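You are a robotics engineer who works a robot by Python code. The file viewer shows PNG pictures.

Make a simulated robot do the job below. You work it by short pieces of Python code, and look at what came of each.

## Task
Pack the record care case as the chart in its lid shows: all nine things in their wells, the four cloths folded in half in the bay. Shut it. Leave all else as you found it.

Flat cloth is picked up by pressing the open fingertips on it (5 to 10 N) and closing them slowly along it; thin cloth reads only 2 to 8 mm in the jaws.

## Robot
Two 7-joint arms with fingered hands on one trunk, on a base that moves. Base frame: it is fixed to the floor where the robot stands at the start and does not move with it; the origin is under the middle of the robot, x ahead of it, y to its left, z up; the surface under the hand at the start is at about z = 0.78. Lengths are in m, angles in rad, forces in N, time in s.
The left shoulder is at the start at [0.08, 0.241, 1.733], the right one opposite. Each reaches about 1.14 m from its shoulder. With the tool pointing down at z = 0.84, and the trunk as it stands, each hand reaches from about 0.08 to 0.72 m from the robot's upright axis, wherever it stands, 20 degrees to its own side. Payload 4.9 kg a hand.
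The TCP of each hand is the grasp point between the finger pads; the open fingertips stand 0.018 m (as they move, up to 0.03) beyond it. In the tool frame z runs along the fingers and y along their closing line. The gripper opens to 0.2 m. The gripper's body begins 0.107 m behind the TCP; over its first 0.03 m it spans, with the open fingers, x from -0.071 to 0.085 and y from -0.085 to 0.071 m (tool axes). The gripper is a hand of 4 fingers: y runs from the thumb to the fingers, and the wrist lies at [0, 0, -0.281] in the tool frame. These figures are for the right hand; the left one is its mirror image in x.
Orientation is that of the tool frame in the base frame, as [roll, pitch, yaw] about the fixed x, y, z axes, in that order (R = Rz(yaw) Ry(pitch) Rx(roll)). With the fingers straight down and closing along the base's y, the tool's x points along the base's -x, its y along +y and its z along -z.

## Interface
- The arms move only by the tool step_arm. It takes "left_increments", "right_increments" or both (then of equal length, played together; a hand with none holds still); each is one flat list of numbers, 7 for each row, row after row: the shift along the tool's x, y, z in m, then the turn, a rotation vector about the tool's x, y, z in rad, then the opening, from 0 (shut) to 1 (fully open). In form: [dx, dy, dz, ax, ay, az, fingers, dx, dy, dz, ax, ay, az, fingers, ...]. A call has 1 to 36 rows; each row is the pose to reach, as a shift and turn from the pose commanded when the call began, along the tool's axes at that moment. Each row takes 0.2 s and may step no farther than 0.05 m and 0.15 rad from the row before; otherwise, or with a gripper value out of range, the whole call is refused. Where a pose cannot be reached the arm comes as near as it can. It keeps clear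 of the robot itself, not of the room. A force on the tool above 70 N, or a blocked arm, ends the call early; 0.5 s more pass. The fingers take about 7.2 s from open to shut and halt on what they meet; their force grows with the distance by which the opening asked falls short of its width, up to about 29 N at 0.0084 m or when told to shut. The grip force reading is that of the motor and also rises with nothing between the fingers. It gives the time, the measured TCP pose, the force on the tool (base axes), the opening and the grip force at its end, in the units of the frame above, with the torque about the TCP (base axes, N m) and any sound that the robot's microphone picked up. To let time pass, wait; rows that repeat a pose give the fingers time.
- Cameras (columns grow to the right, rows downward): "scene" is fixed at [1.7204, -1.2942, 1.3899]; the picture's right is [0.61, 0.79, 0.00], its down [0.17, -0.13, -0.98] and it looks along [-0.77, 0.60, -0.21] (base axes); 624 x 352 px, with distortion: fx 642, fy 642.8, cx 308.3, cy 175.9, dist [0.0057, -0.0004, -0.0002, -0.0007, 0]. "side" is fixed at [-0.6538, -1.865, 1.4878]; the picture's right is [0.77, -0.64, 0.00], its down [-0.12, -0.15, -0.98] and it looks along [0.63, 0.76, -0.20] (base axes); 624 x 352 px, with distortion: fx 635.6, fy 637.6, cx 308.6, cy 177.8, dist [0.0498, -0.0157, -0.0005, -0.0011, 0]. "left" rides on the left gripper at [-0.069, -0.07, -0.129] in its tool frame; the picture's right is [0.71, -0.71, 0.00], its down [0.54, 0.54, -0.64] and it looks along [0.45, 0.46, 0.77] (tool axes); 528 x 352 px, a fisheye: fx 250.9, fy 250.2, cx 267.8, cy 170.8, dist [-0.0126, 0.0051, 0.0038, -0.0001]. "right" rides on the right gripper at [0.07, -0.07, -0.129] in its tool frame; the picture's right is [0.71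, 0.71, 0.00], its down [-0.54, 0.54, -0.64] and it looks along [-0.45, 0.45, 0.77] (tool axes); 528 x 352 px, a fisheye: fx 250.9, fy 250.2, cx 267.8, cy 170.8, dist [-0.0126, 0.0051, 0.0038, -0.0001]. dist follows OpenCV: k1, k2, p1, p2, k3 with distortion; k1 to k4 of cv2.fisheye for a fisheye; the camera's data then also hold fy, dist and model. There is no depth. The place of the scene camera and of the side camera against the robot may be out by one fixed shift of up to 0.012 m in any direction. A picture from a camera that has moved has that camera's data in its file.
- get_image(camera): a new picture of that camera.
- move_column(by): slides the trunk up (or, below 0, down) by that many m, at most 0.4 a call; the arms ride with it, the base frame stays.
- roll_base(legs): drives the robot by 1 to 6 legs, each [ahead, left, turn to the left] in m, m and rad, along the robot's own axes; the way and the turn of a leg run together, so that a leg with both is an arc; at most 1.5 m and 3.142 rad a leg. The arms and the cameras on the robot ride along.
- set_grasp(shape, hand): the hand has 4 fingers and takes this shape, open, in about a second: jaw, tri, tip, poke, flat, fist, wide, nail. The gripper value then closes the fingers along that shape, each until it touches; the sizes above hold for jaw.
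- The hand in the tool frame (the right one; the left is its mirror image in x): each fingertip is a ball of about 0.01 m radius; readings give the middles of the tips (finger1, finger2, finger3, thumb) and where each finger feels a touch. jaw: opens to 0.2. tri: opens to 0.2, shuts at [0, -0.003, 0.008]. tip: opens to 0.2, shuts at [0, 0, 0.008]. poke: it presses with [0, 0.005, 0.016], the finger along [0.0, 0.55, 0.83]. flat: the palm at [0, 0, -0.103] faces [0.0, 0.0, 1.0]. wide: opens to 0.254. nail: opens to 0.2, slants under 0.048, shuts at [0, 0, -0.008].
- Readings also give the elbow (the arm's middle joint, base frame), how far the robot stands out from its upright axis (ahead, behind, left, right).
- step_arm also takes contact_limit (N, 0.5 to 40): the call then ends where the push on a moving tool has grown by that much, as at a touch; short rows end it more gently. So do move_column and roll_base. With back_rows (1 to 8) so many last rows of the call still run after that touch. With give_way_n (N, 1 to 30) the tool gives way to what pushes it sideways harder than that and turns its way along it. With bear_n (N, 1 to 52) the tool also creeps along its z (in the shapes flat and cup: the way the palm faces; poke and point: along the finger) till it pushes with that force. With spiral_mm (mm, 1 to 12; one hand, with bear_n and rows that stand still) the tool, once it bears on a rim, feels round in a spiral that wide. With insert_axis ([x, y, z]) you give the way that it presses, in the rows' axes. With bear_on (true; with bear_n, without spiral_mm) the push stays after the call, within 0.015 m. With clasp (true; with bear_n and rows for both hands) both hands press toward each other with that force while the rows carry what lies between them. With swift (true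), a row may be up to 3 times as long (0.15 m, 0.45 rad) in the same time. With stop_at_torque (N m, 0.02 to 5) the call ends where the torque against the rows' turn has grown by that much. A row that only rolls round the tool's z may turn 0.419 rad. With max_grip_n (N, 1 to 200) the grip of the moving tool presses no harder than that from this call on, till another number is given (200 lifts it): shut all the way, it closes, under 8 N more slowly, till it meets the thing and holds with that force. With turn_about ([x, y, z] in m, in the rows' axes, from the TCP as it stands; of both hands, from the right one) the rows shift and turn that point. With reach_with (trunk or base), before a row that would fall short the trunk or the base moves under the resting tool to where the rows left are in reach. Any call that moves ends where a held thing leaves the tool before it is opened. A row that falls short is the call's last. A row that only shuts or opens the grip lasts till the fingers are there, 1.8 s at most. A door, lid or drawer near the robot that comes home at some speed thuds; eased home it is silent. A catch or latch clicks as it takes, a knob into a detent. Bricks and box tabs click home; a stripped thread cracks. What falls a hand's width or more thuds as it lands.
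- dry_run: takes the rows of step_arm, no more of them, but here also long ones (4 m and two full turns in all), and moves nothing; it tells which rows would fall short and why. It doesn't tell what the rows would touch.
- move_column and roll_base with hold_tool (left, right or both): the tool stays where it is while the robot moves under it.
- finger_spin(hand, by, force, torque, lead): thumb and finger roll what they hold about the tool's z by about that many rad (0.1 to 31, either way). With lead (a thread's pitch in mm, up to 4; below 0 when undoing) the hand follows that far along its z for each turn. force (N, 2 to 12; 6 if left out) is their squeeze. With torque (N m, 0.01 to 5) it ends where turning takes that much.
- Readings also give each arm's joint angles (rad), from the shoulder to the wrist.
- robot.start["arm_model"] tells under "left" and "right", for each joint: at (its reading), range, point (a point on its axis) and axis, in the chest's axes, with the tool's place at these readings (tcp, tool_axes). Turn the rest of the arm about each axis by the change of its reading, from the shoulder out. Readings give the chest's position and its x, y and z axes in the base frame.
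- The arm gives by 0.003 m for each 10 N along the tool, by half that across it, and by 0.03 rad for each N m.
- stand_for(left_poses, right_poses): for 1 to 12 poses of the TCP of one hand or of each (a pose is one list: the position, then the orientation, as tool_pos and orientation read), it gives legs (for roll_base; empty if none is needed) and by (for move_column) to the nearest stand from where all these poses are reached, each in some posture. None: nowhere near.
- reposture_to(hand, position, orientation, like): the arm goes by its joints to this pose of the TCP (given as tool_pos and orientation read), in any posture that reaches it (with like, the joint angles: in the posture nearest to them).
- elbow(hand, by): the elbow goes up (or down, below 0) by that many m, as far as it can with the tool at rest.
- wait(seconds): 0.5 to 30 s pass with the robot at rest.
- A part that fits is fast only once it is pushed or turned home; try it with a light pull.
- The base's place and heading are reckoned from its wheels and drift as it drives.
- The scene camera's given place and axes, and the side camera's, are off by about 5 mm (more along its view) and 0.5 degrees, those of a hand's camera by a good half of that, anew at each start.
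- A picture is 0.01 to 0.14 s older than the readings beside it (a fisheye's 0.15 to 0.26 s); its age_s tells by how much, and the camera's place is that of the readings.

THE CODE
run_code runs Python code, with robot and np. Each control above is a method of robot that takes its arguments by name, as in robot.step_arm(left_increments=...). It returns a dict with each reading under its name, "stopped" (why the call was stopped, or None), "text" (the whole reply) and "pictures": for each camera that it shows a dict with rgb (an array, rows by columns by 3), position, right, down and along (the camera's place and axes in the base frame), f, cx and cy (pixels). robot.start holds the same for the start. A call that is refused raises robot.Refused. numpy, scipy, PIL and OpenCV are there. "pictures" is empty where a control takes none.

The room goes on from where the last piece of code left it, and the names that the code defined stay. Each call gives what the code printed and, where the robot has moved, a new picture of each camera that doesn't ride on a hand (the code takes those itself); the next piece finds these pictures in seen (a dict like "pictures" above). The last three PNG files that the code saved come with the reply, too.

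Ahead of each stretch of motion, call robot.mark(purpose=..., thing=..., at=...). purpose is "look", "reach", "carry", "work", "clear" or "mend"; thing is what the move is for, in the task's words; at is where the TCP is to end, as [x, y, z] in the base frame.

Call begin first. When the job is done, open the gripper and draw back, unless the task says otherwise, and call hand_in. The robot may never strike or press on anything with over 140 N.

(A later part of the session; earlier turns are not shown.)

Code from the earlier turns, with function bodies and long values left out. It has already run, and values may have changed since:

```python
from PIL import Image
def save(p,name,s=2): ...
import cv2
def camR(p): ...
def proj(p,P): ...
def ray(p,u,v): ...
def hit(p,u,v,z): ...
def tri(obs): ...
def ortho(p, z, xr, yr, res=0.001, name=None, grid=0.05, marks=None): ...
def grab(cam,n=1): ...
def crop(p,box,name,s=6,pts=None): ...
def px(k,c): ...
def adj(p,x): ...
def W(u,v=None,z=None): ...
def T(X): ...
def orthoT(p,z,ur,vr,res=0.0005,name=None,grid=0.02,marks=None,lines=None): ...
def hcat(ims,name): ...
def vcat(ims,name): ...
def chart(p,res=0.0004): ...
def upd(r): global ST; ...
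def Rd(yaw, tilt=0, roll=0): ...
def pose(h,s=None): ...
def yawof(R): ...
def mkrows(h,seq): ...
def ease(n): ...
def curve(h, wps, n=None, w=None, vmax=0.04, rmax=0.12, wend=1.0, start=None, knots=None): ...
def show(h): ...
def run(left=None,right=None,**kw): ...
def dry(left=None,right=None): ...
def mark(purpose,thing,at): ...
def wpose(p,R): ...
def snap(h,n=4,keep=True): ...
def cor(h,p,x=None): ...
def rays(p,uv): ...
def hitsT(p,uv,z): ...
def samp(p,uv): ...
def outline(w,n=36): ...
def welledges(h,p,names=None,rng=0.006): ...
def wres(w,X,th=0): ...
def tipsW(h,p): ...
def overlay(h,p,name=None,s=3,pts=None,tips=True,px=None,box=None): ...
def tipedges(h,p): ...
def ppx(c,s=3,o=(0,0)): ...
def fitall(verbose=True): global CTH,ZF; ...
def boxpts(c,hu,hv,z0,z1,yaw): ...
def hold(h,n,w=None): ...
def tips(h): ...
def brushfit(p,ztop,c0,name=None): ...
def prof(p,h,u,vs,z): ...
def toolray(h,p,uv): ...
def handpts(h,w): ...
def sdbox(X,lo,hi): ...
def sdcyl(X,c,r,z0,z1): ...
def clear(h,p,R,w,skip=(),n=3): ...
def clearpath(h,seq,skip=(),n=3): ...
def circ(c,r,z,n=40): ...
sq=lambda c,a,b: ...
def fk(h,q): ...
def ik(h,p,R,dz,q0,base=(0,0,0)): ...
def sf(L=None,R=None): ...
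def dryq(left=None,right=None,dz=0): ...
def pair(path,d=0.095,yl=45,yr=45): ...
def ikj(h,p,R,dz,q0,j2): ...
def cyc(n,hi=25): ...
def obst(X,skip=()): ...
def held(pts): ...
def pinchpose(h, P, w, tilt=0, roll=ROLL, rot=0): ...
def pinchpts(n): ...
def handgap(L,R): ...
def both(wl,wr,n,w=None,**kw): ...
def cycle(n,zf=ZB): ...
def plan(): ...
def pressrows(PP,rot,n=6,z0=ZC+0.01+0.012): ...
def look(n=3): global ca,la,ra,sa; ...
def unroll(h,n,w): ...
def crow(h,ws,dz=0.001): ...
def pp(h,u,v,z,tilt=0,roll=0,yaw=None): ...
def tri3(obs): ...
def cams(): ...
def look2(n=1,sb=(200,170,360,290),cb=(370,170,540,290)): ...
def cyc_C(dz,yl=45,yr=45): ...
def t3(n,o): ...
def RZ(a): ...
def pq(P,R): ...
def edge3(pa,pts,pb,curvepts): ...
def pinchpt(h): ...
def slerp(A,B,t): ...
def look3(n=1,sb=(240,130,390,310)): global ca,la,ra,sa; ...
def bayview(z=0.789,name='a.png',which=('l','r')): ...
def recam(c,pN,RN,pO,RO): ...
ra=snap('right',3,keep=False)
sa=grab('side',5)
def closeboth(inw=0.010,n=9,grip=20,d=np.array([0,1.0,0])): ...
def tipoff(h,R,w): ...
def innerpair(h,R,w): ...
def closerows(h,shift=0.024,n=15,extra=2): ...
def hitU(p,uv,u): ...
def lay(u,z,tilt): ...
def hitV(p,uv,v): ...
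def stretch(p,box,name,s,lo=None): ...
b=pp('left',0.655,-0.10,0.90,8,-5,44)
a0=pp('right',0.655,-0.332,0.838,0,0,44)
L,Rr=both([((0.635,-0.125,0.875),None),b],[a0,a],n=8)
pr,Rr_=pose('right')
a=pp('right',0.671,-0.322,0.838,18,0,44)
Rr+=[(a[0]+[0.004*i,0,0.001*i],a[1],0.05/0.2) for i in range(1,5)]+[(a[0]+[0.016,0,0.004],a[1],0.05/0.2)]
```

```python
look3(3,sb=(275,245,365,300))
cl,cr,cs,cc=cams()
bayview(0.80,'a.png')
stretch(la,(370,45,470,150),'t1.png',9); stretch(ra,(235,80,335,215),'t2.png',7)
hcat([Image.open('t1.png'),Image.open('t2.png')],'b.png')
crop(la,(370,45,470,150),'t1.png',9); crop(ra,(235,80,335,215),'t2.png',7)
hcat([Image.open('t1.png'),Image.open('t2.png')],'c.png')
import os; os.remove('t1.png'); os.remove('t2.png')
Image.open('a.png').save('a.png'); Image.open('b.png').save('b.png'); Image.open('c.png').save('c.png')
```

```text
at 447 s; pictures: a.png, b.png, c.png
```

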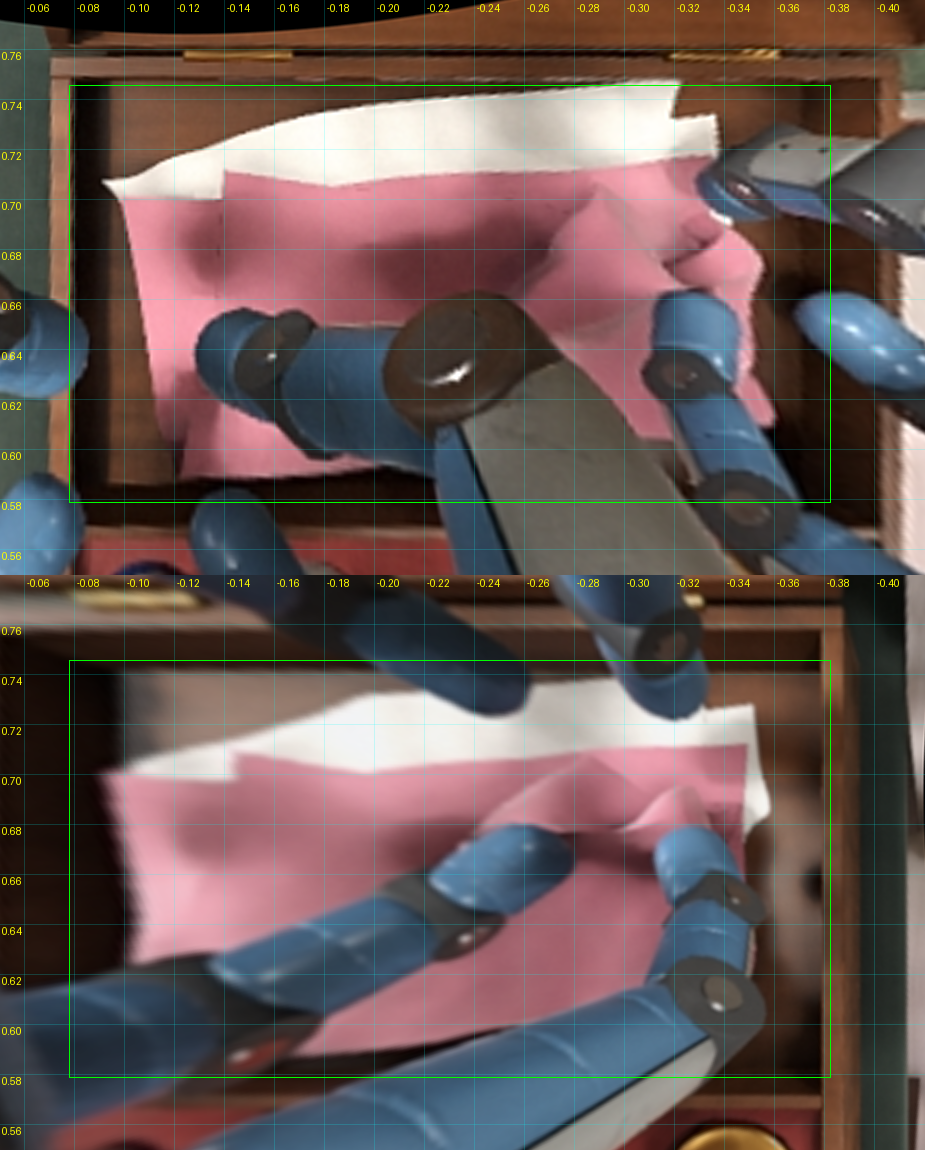

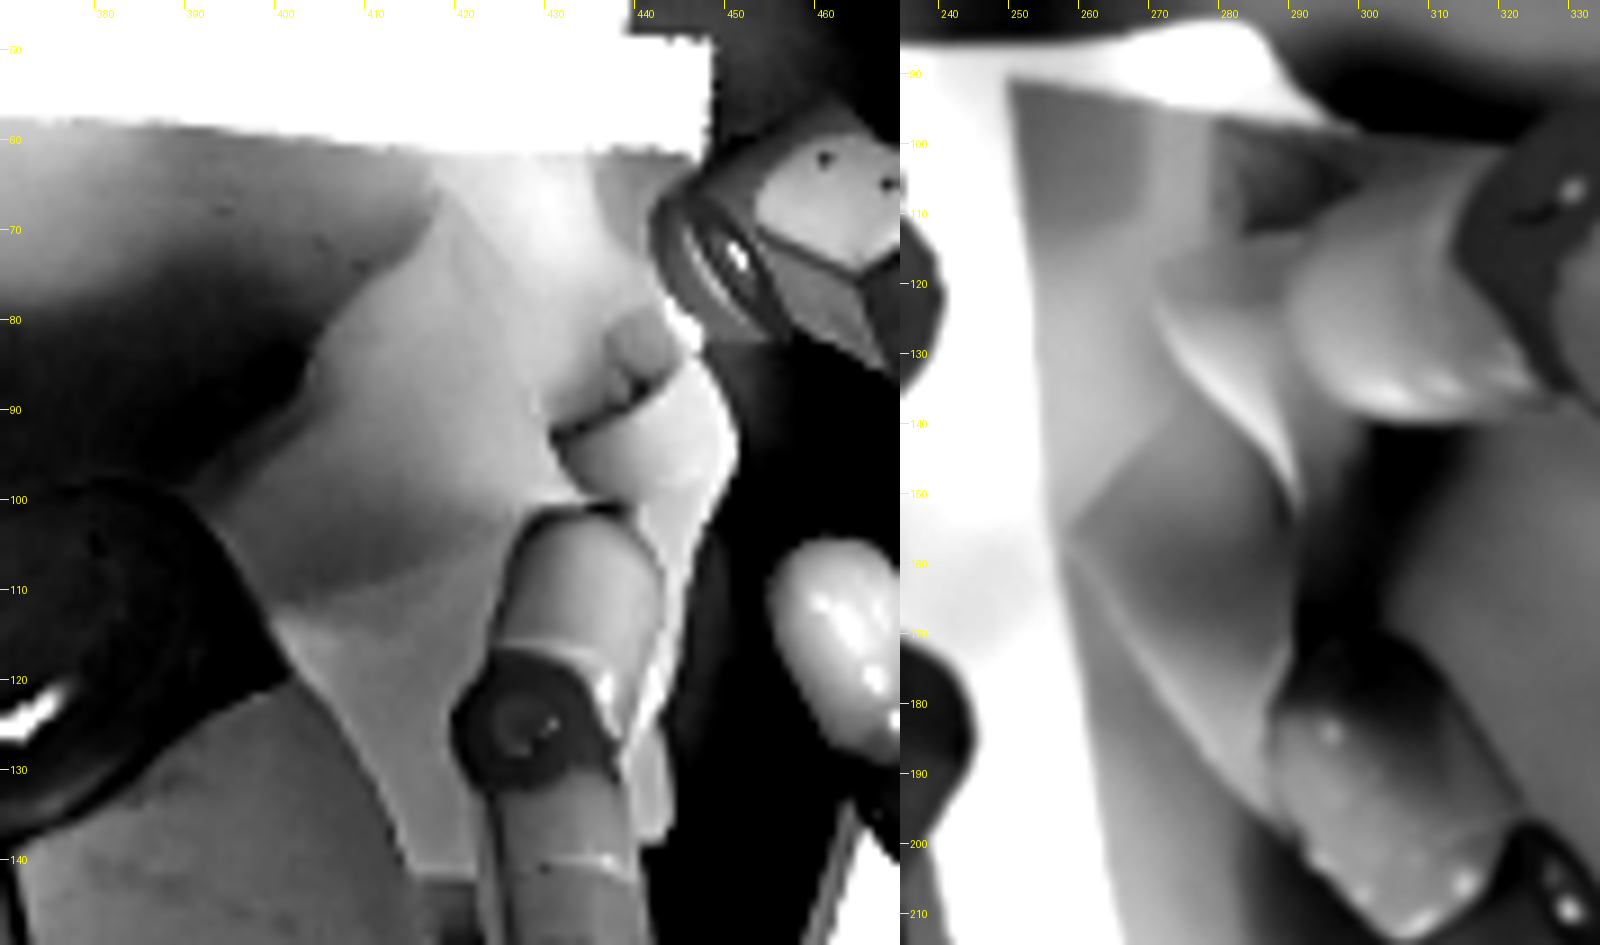

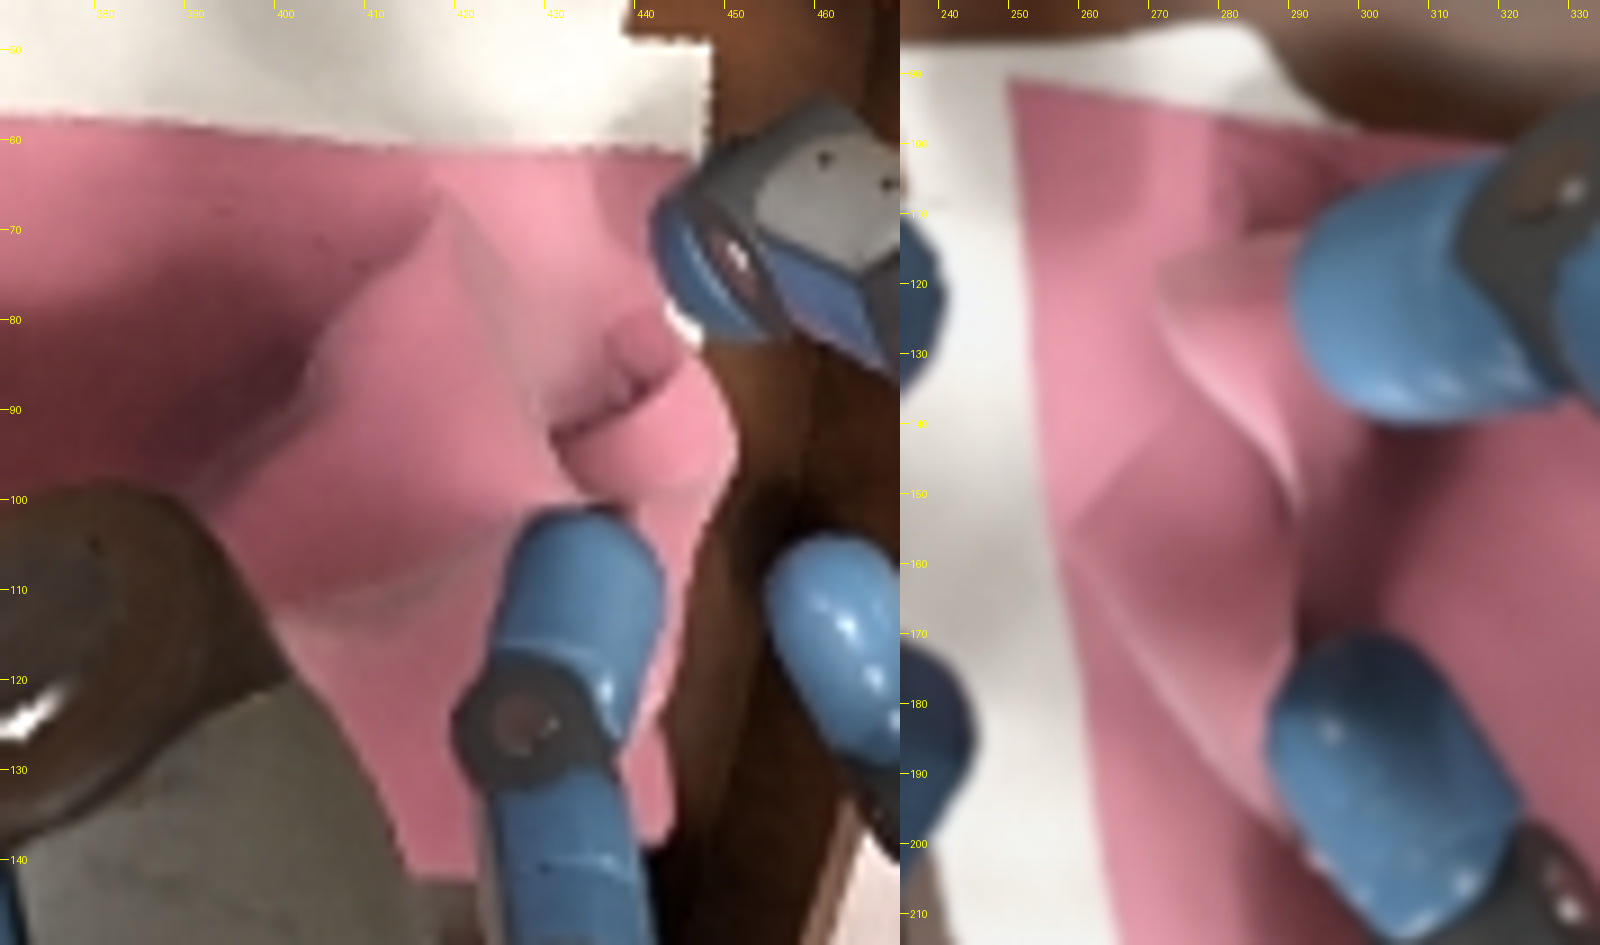

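```python
a=pp('right',0.672,-0.345,0.895,12,8,44); b=pp('left',0.665,-0.165,0.885,10,-8,44)
L,Rr=both([b],[(pose('right')[0]+[-0.002,0,0.015],None),a],n=5)
clearpath('left',L); clearpath('right',Rr); print(handgap(L,Rr)); dry(L,Rr)
mark('clear','pink cloth',a[0])
run(L,Rr)
robot.wait(seconds=0.5)
look3(3,sb=(275,245,365,300)); crop(sa,(275,245,365,300),'c.png',16)
```

```text
clear [('lid', (0.0467, 0)), ('lwall', (0.0679, 1)), ('wash', (0.0716, 4))]
clear [('counter', (0.0248, 4)), ('rwall', (0.0372, 0)), ('lid', (0.043, 0))]
(0.0665, 3)
every row is in reach
left fingertips at the last pose, as now bent (base frame): [[0.611, -0.348, 0.886], [0.568, -0.334, 0.878], [0.553, -0.376, 0.884], [0.595, -0.391, 0.891]]
right fingertips at the last pose, as now bent (base frame): [[0.502, -0.552, 0.887], [0.517, -0.505, 0.894], [0.563, -0.521, 0.904], [0.548, -0.567, 0.897]]
t 449.0 stopped: None ["left joints allow a turn about the tool's z of: [6.283, -0.349]", "right joints allow a turn about the tool's z of: [5.585, -1.745]"]
left T [ 0.6636 -0.1639  0.8926] yaw 43.6 z [ 0.171 -0.138 -0.976] w 0.0437 gf 0.1 F [-0.4 -0.1  0.4] tq [0.03 0.04 0.11] q [-1.108, 0.707, 0.426, 1.213, -0.218, -1.646, 2.719]
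right T [ 0.6702 -0.3458  0.9035] yaw 45.1 z [ 0.203  0.134 -0.97 ] w 0.0518 gf 0.1 F [ 1.   1.6 -0.9] tq [-0.14  0.17 -0.26] q [1.473, 0.309, -0.929, 1.984, 0.457, -1.951, -2.365]
at 450 s; pictures: scene, side, a.png, b.png, c.png
```

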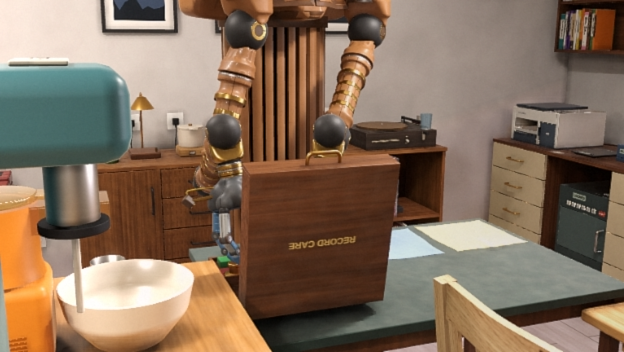

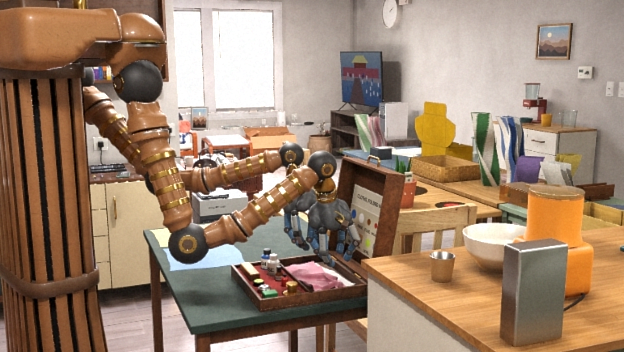

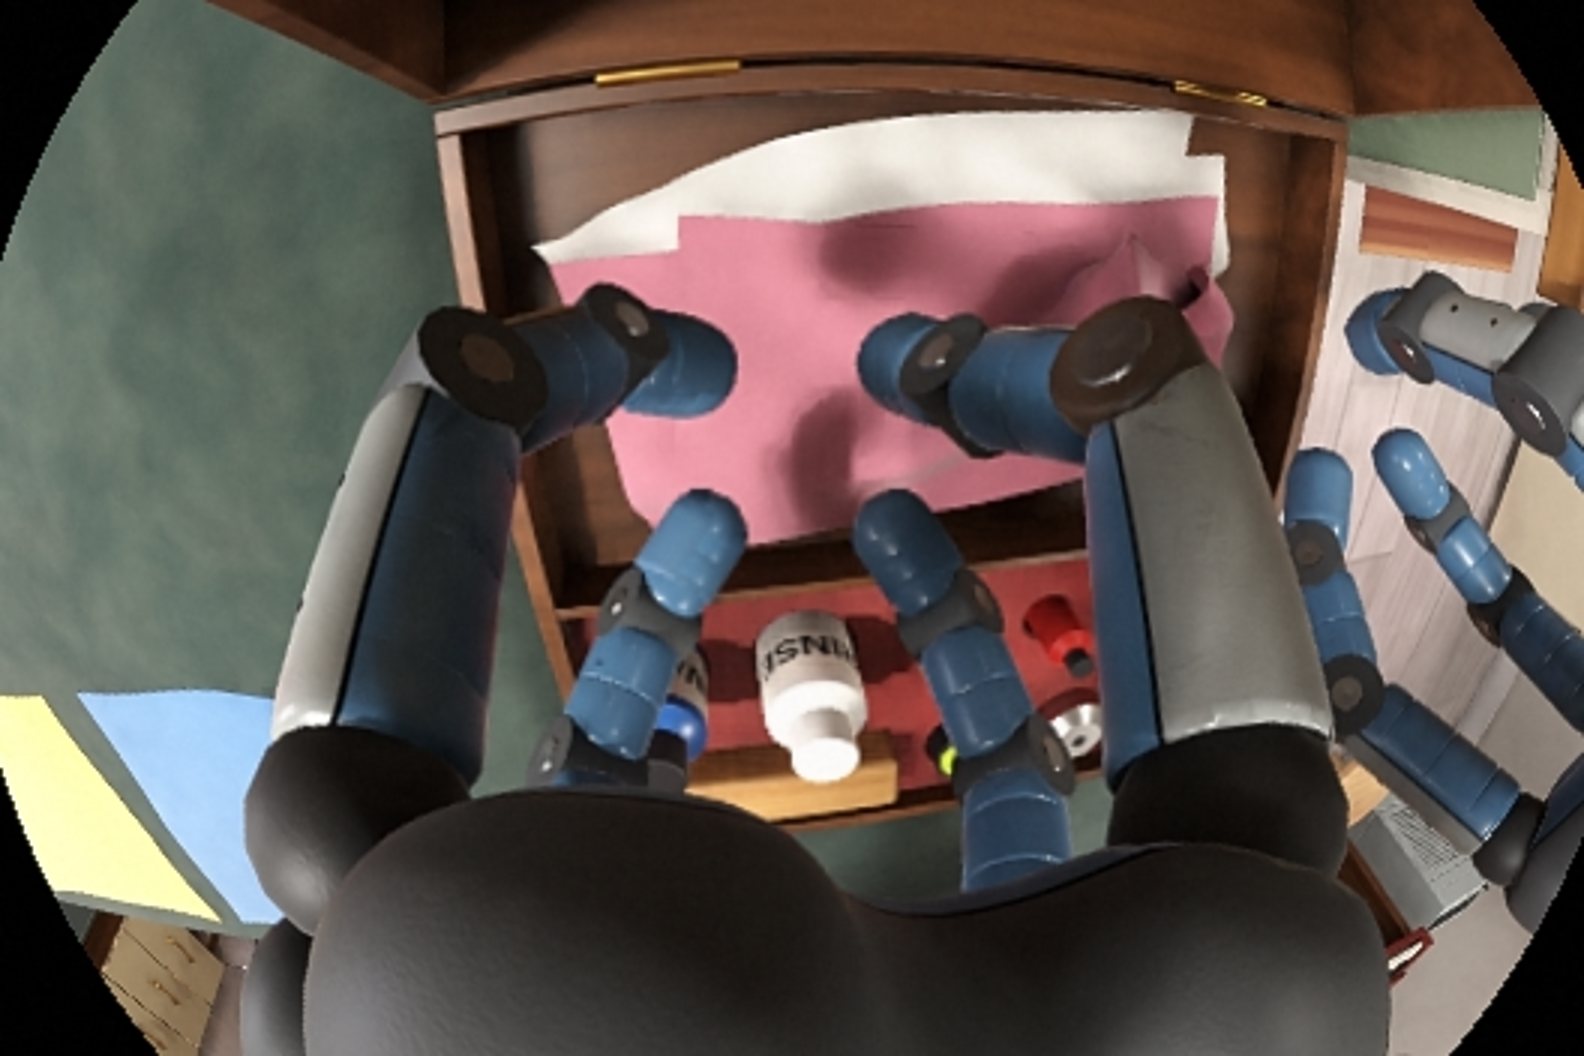

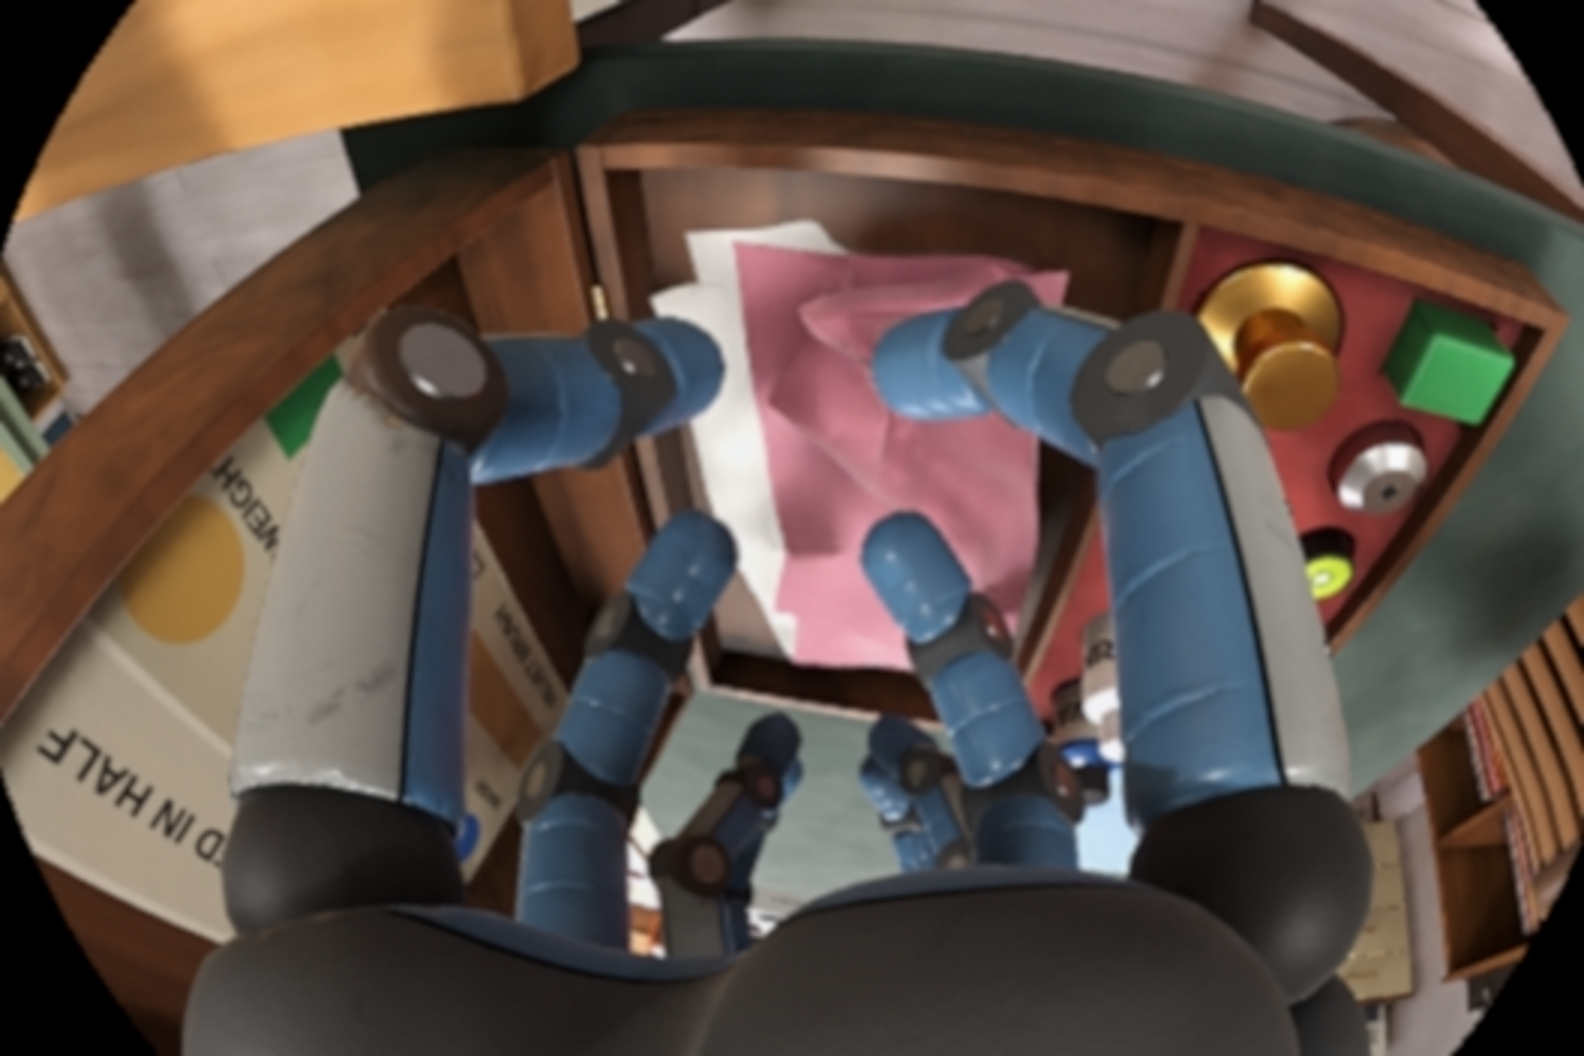

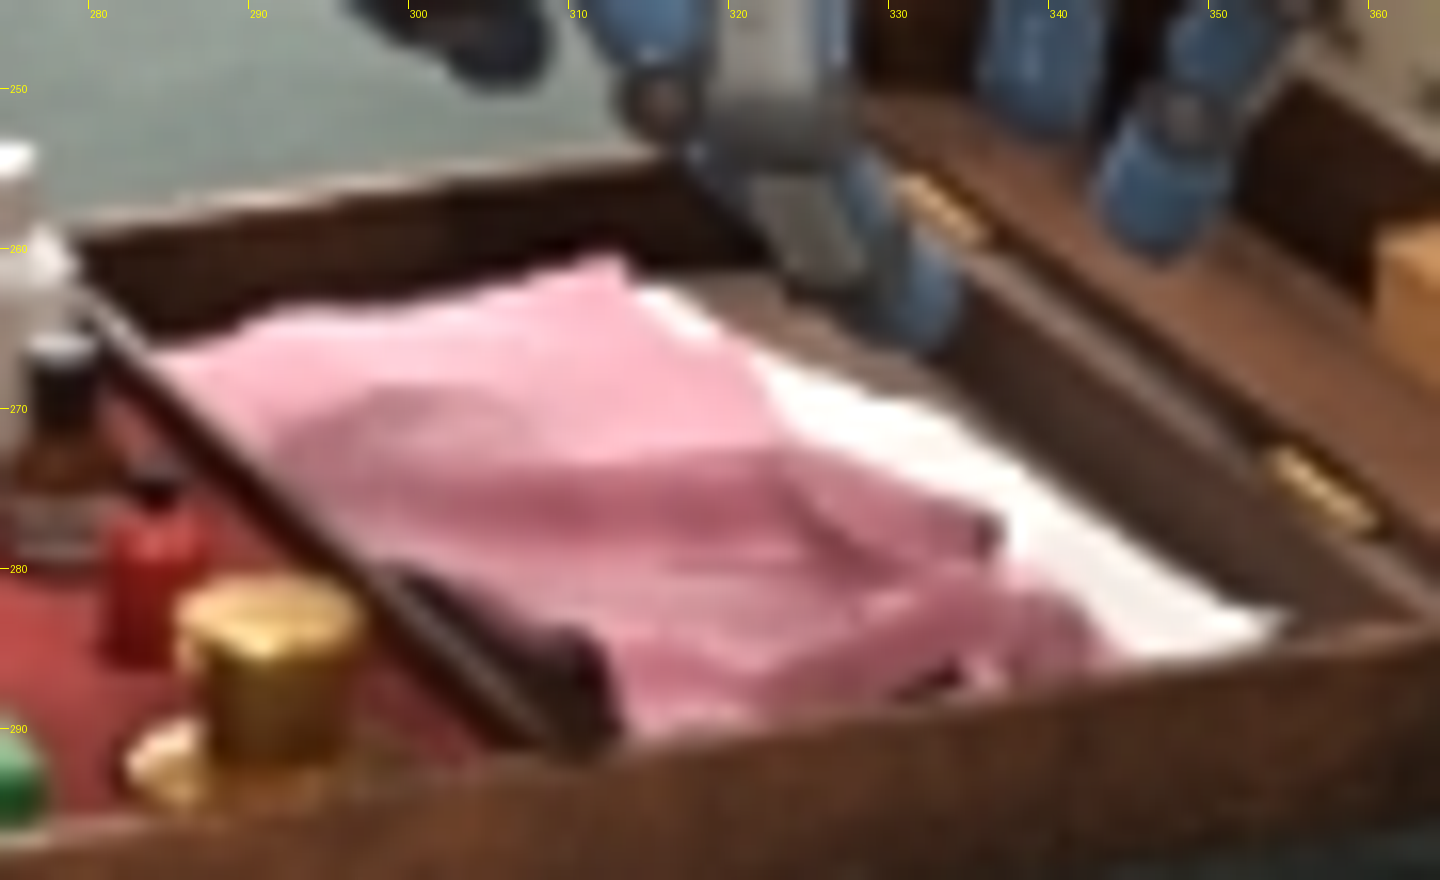

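```python
look3(6,sb=(275,245,365,300)); cl,cr,cs,cc=cams()
def clahe(p,box,name,s,clip=6):
    q=dict(p); g=p['rgb'][...,1].astype(np.uint8); a=p['rgb'].astype(float); m=(a[...,0]>a[...,1]+15)&(a[...,2]>a[...,1])
    gg=cv2.GaussianBlur((g*m).astype(float),(0,0),4)/np.maximum(cv2.GaussianBlur(m.astype(float),(0,0),4),1e-3)
    hp=np.clip(128+clip*(g-gg),0,255); q['rgb']=np.where(m[...,None],hp[...,None],a*0.5).astype(np.uint8); crop(q,box,name,s)
clahe(la,(215,55,420,125),'a.png',7)
clahe(ra,(235,70,365,190),'b.png',9)
crop(la,(335,55,420,125),'c.png',14)
print(tri3([(cl,(378,78.5)),(cr,(257,135)),(cs,(337,277.5))]))
print(tri3([(cl,(402,91)),(cr,(267,103))]))
```

```text
(array([ 0.7018, -0.2923,  0.8085]), [0.0016, 0.0039, 0.0036])
(array([ 0.6891, -0.3293,  0.8073]), [0.0004, 0.0004])
at 450 s; pictures: a.png, b.png, c.png
```

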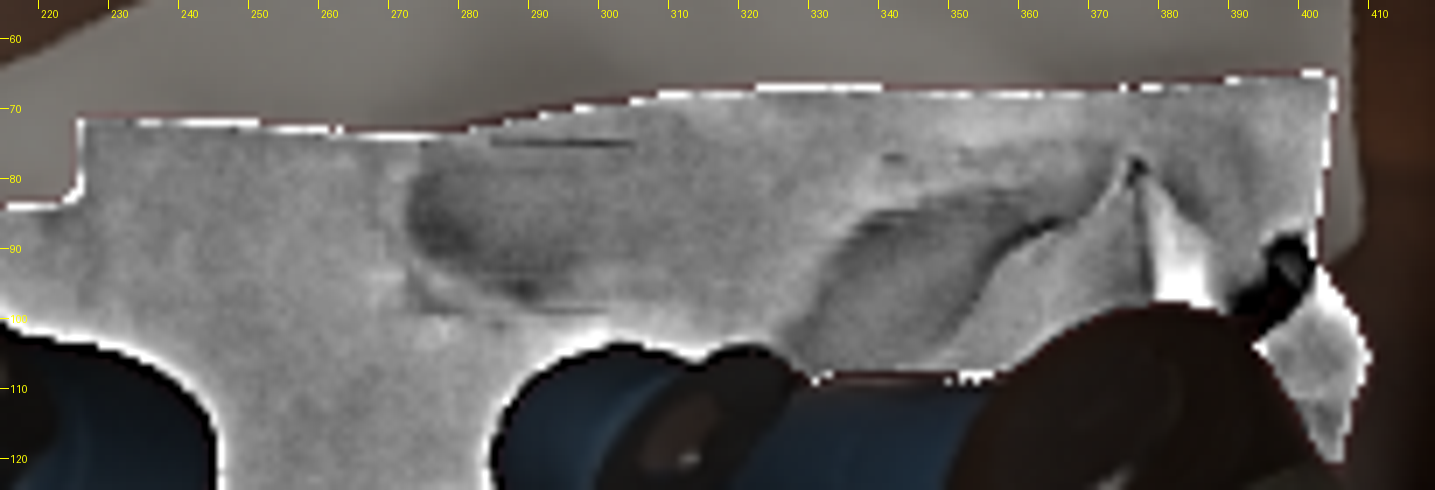

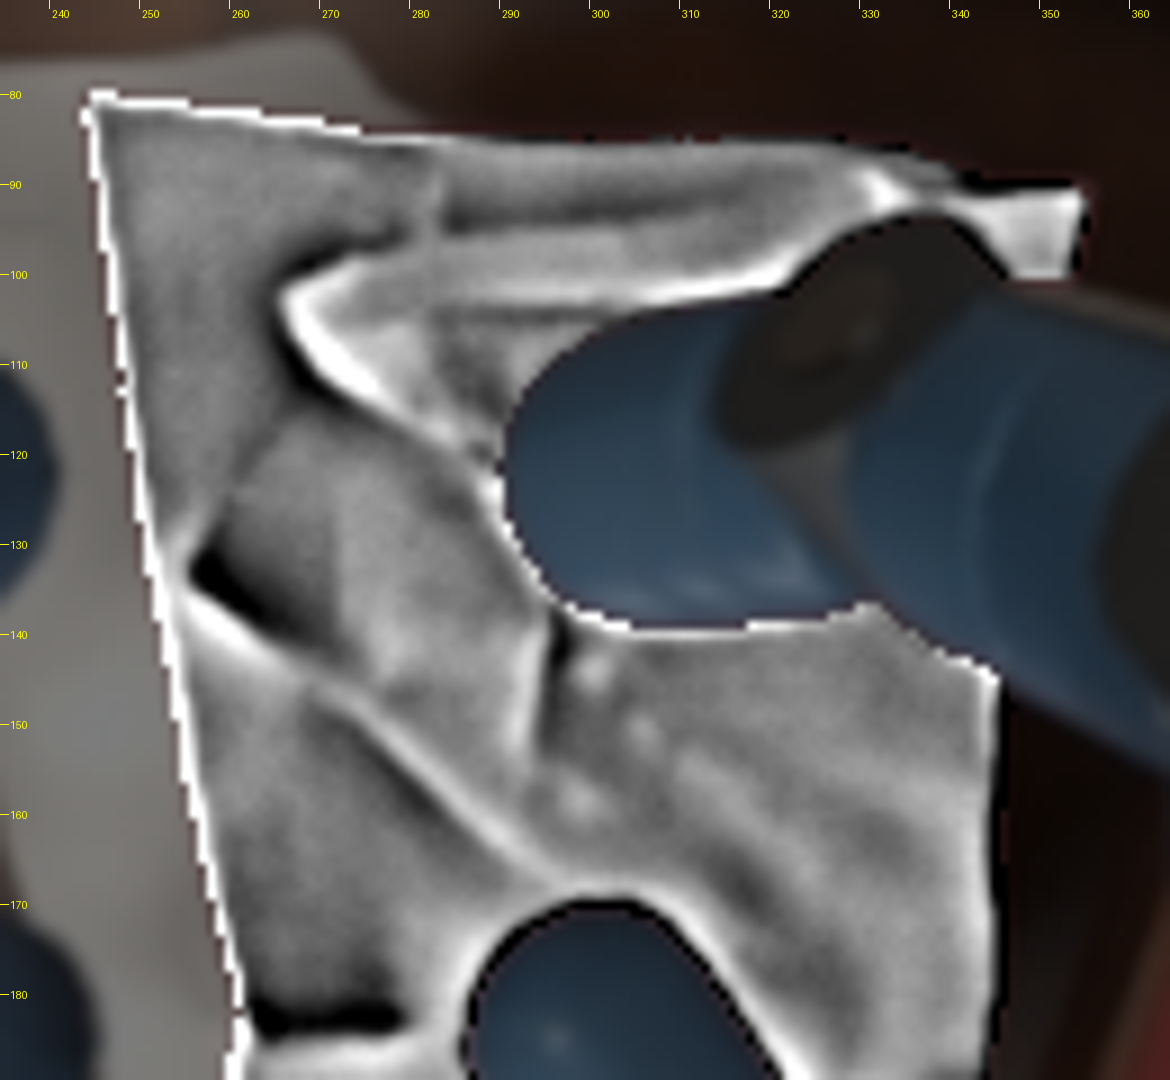

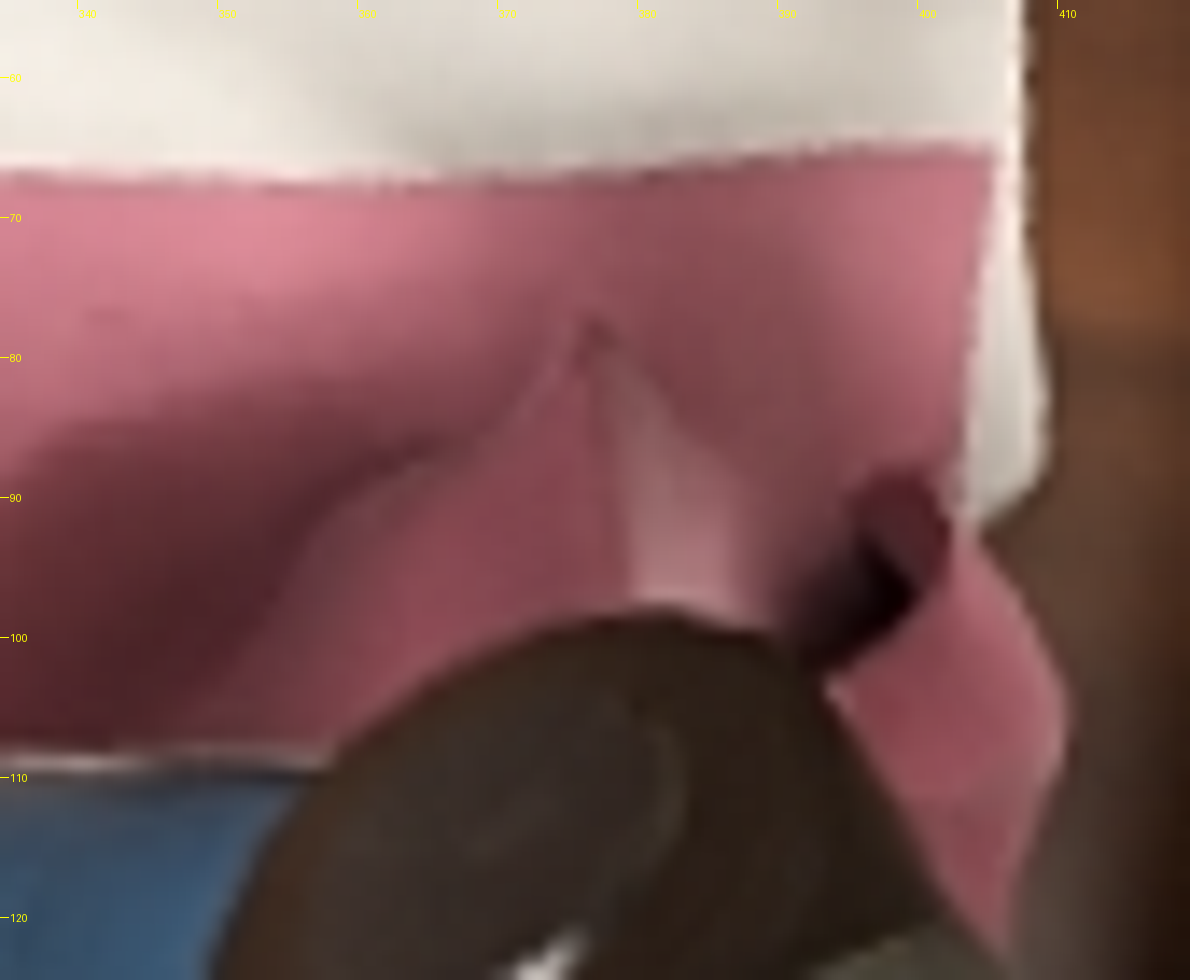

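```python
print('top-left corner',tri3([(cl,(226,71.5)),(cr,(258.5,204.5))]))
print('bottom-left corner',tri3([(cl,(183.5,88)),(cr,(265,220.5))]))
print('bottom-right',tri3([(cl,(406,66)),(cr,(244.5,80))]))
print('B apex',tri3([(cl,(377,77.5)),(cr,(256,135))]))
print('A tip',tri3([(cl,(393.5,103.5)),(cr,(290,122))]),tri3([(cl,(393.5,103.5)),(cr,(296,137))]))
crop(ra,(235,160,330,235),'a.png',12)
```

```text
top-left corner (array([ 0.7101, -0.1404,  0.7997]), [0.0016, 0.0016])
bottom-left corner (array([ 0.7001, -0.0989,  0.8023]), [0.0012, 0.0012])
bottom-right (array([ 0.7162, -0.3448,  0.7905]), [0.0001, 0.0001])
B apex (array([ 0.7024, -0.2904,  0.8118]), [0.001, 0.001])
A tip (array([ 0.6703, -0.3144,  0.8122]), [0.005, 0.005]) (array([ 0.6678, -0.3063,  0.8226]), [0.0105, 0.0105])
at 450 s; pictures: a.png
```

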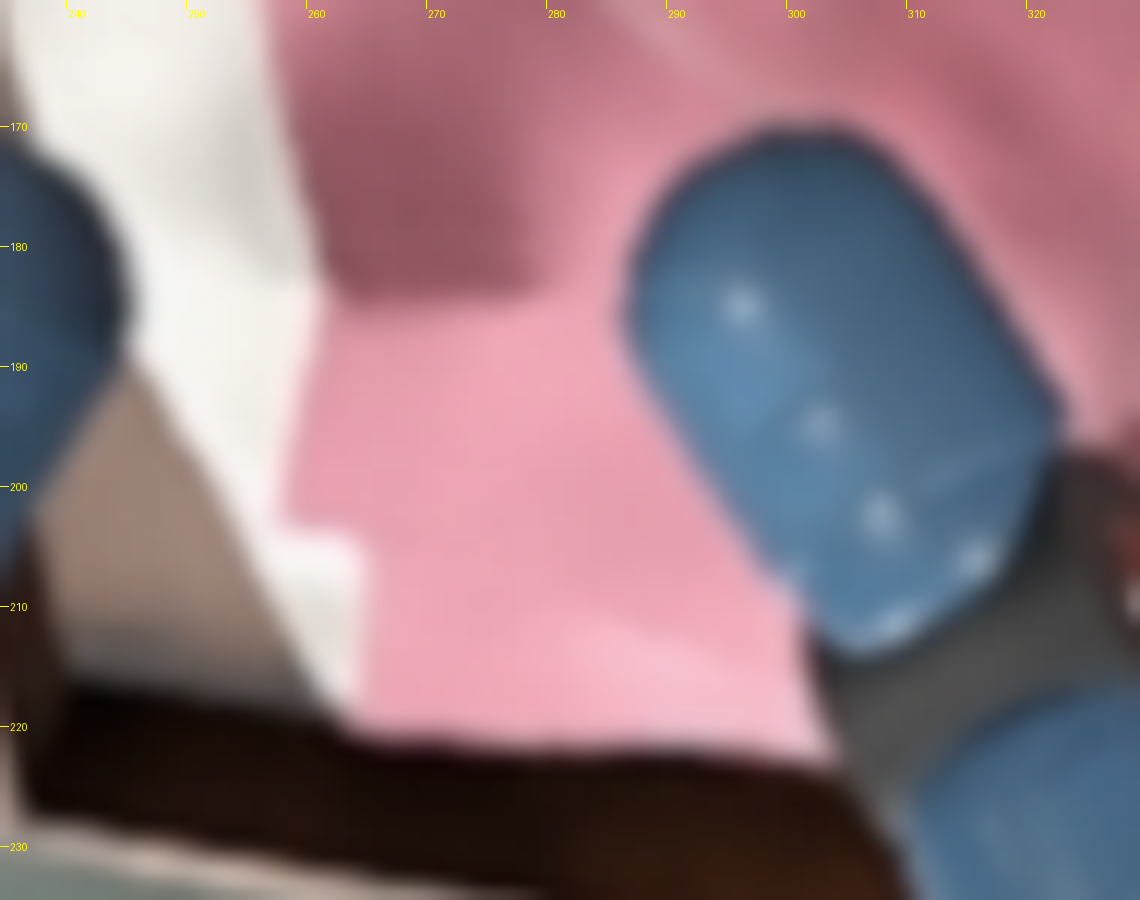

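```python
Rb=Rd(44,8,0)
def bp(u,v,z): return pq((u,v,z),Rb)
b=pp('left',0.66,-0.10,0.90,8,-8,44)
L,Rr=both([b],[bp(0.678,-0.30,0.865),bp(0.680,-0.262,0.835),bp(0.680,-0.258,0.8115)],n=11)
Rr=[(p,R,0.0) for p,R,g in Rr]
clearpath('left',L); clearpath('right',Rr); print(handgap(L,[(p,R,0.2) for p,R,g in Rr])); dry(L,Rr)
print(clear('right',*bp(0.69,-0.343,0.809),0.0))
mark('mend','pink cloth',bp(0.69,-0.343,0.809)[0])
run(L,Rr)
Rr=curve('right',[bp(0.683,-0.30,0.811),bp(0.691,-0.343,0.809)],n=10)
run(None,Rr)
robot.wait(seconds=0.5)
look3(2,sb=(275,245,365,300)); crop(sa,(275,245,365,300),'c.png',16)
```

```text
clear [('lid', (0.0403, 10)), ('lwall', (0.0671, 6)), ('wash', (0.072, 0))]
clear [('counter', (0.0354, 0)), ('back', (0.0405, 10)), ('lid', (0.0465, 10))]
(0.0344, 7)
every row is in reach
left fingertips at the last pose, as now bent (base frame): [[0.626, -0.285, 0.9], [0.584, -0.27, 0.894], [0.568, -0.313, 0.9], [0.611, -0.327, 0.905]]
right fingertips at the last pose, as now bent (base frame): [[0.536, -0.472, 0.808], [0.552, -0.425, 0.808], [0.599, -0.441, 0.815], [0.583, -0.488, 0.815]]
[('rwall', 0.0107), ('counter', 0.0242), ('lid', 0.0278)]
t 452.2 stopped: None ["left joints allow a turn about the tool's z of: [6.283, -0.873]", "right joints allow a turn about the tool's z of: [5.411, -2.094]"]
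left T [ 0.6586 -0.0984  0.9079] yaw 43.6 z [ 0.141 -0.138 -0.98 ] w 0.0437 gf 0.1 F [-1.  -1.1  0.7] tq [ 0.31 -0.35  0.03] q [-1.065, 0.651, 0.45, 1.361, -0.19, -1.766, 2.632]
right T [ 0.6792 -0.2584  0.8194] yaw 44.2 z [ 0.138  0.002 -0.99 ] w 0.0 gf 7.8 F [-0.3 -0.2  0.8] tq [ 0.15 -0.06  0.  ] q [1.347, 0.223, -1.058, 1.88, 0.197, -1.84, -2.241]
t 454.8 stopped: None ["right joints allow a turn about the tool's z of: [5.585, -1.745]"]
right T [ 0.6901 -0.343   0.8168] yaw 44.1 z [ 0.138  0.001 -0.99 ] w 0.0 gf 7.9 F [0.6 0.7 1.3] tq [-0.    0.23 -0.24] q [1.424, 0.295, -1.012, 1.805, 0.272, -1.808, -2.353]
at 455 s; pictures: scene, side, a.png, b.png, c.png
```

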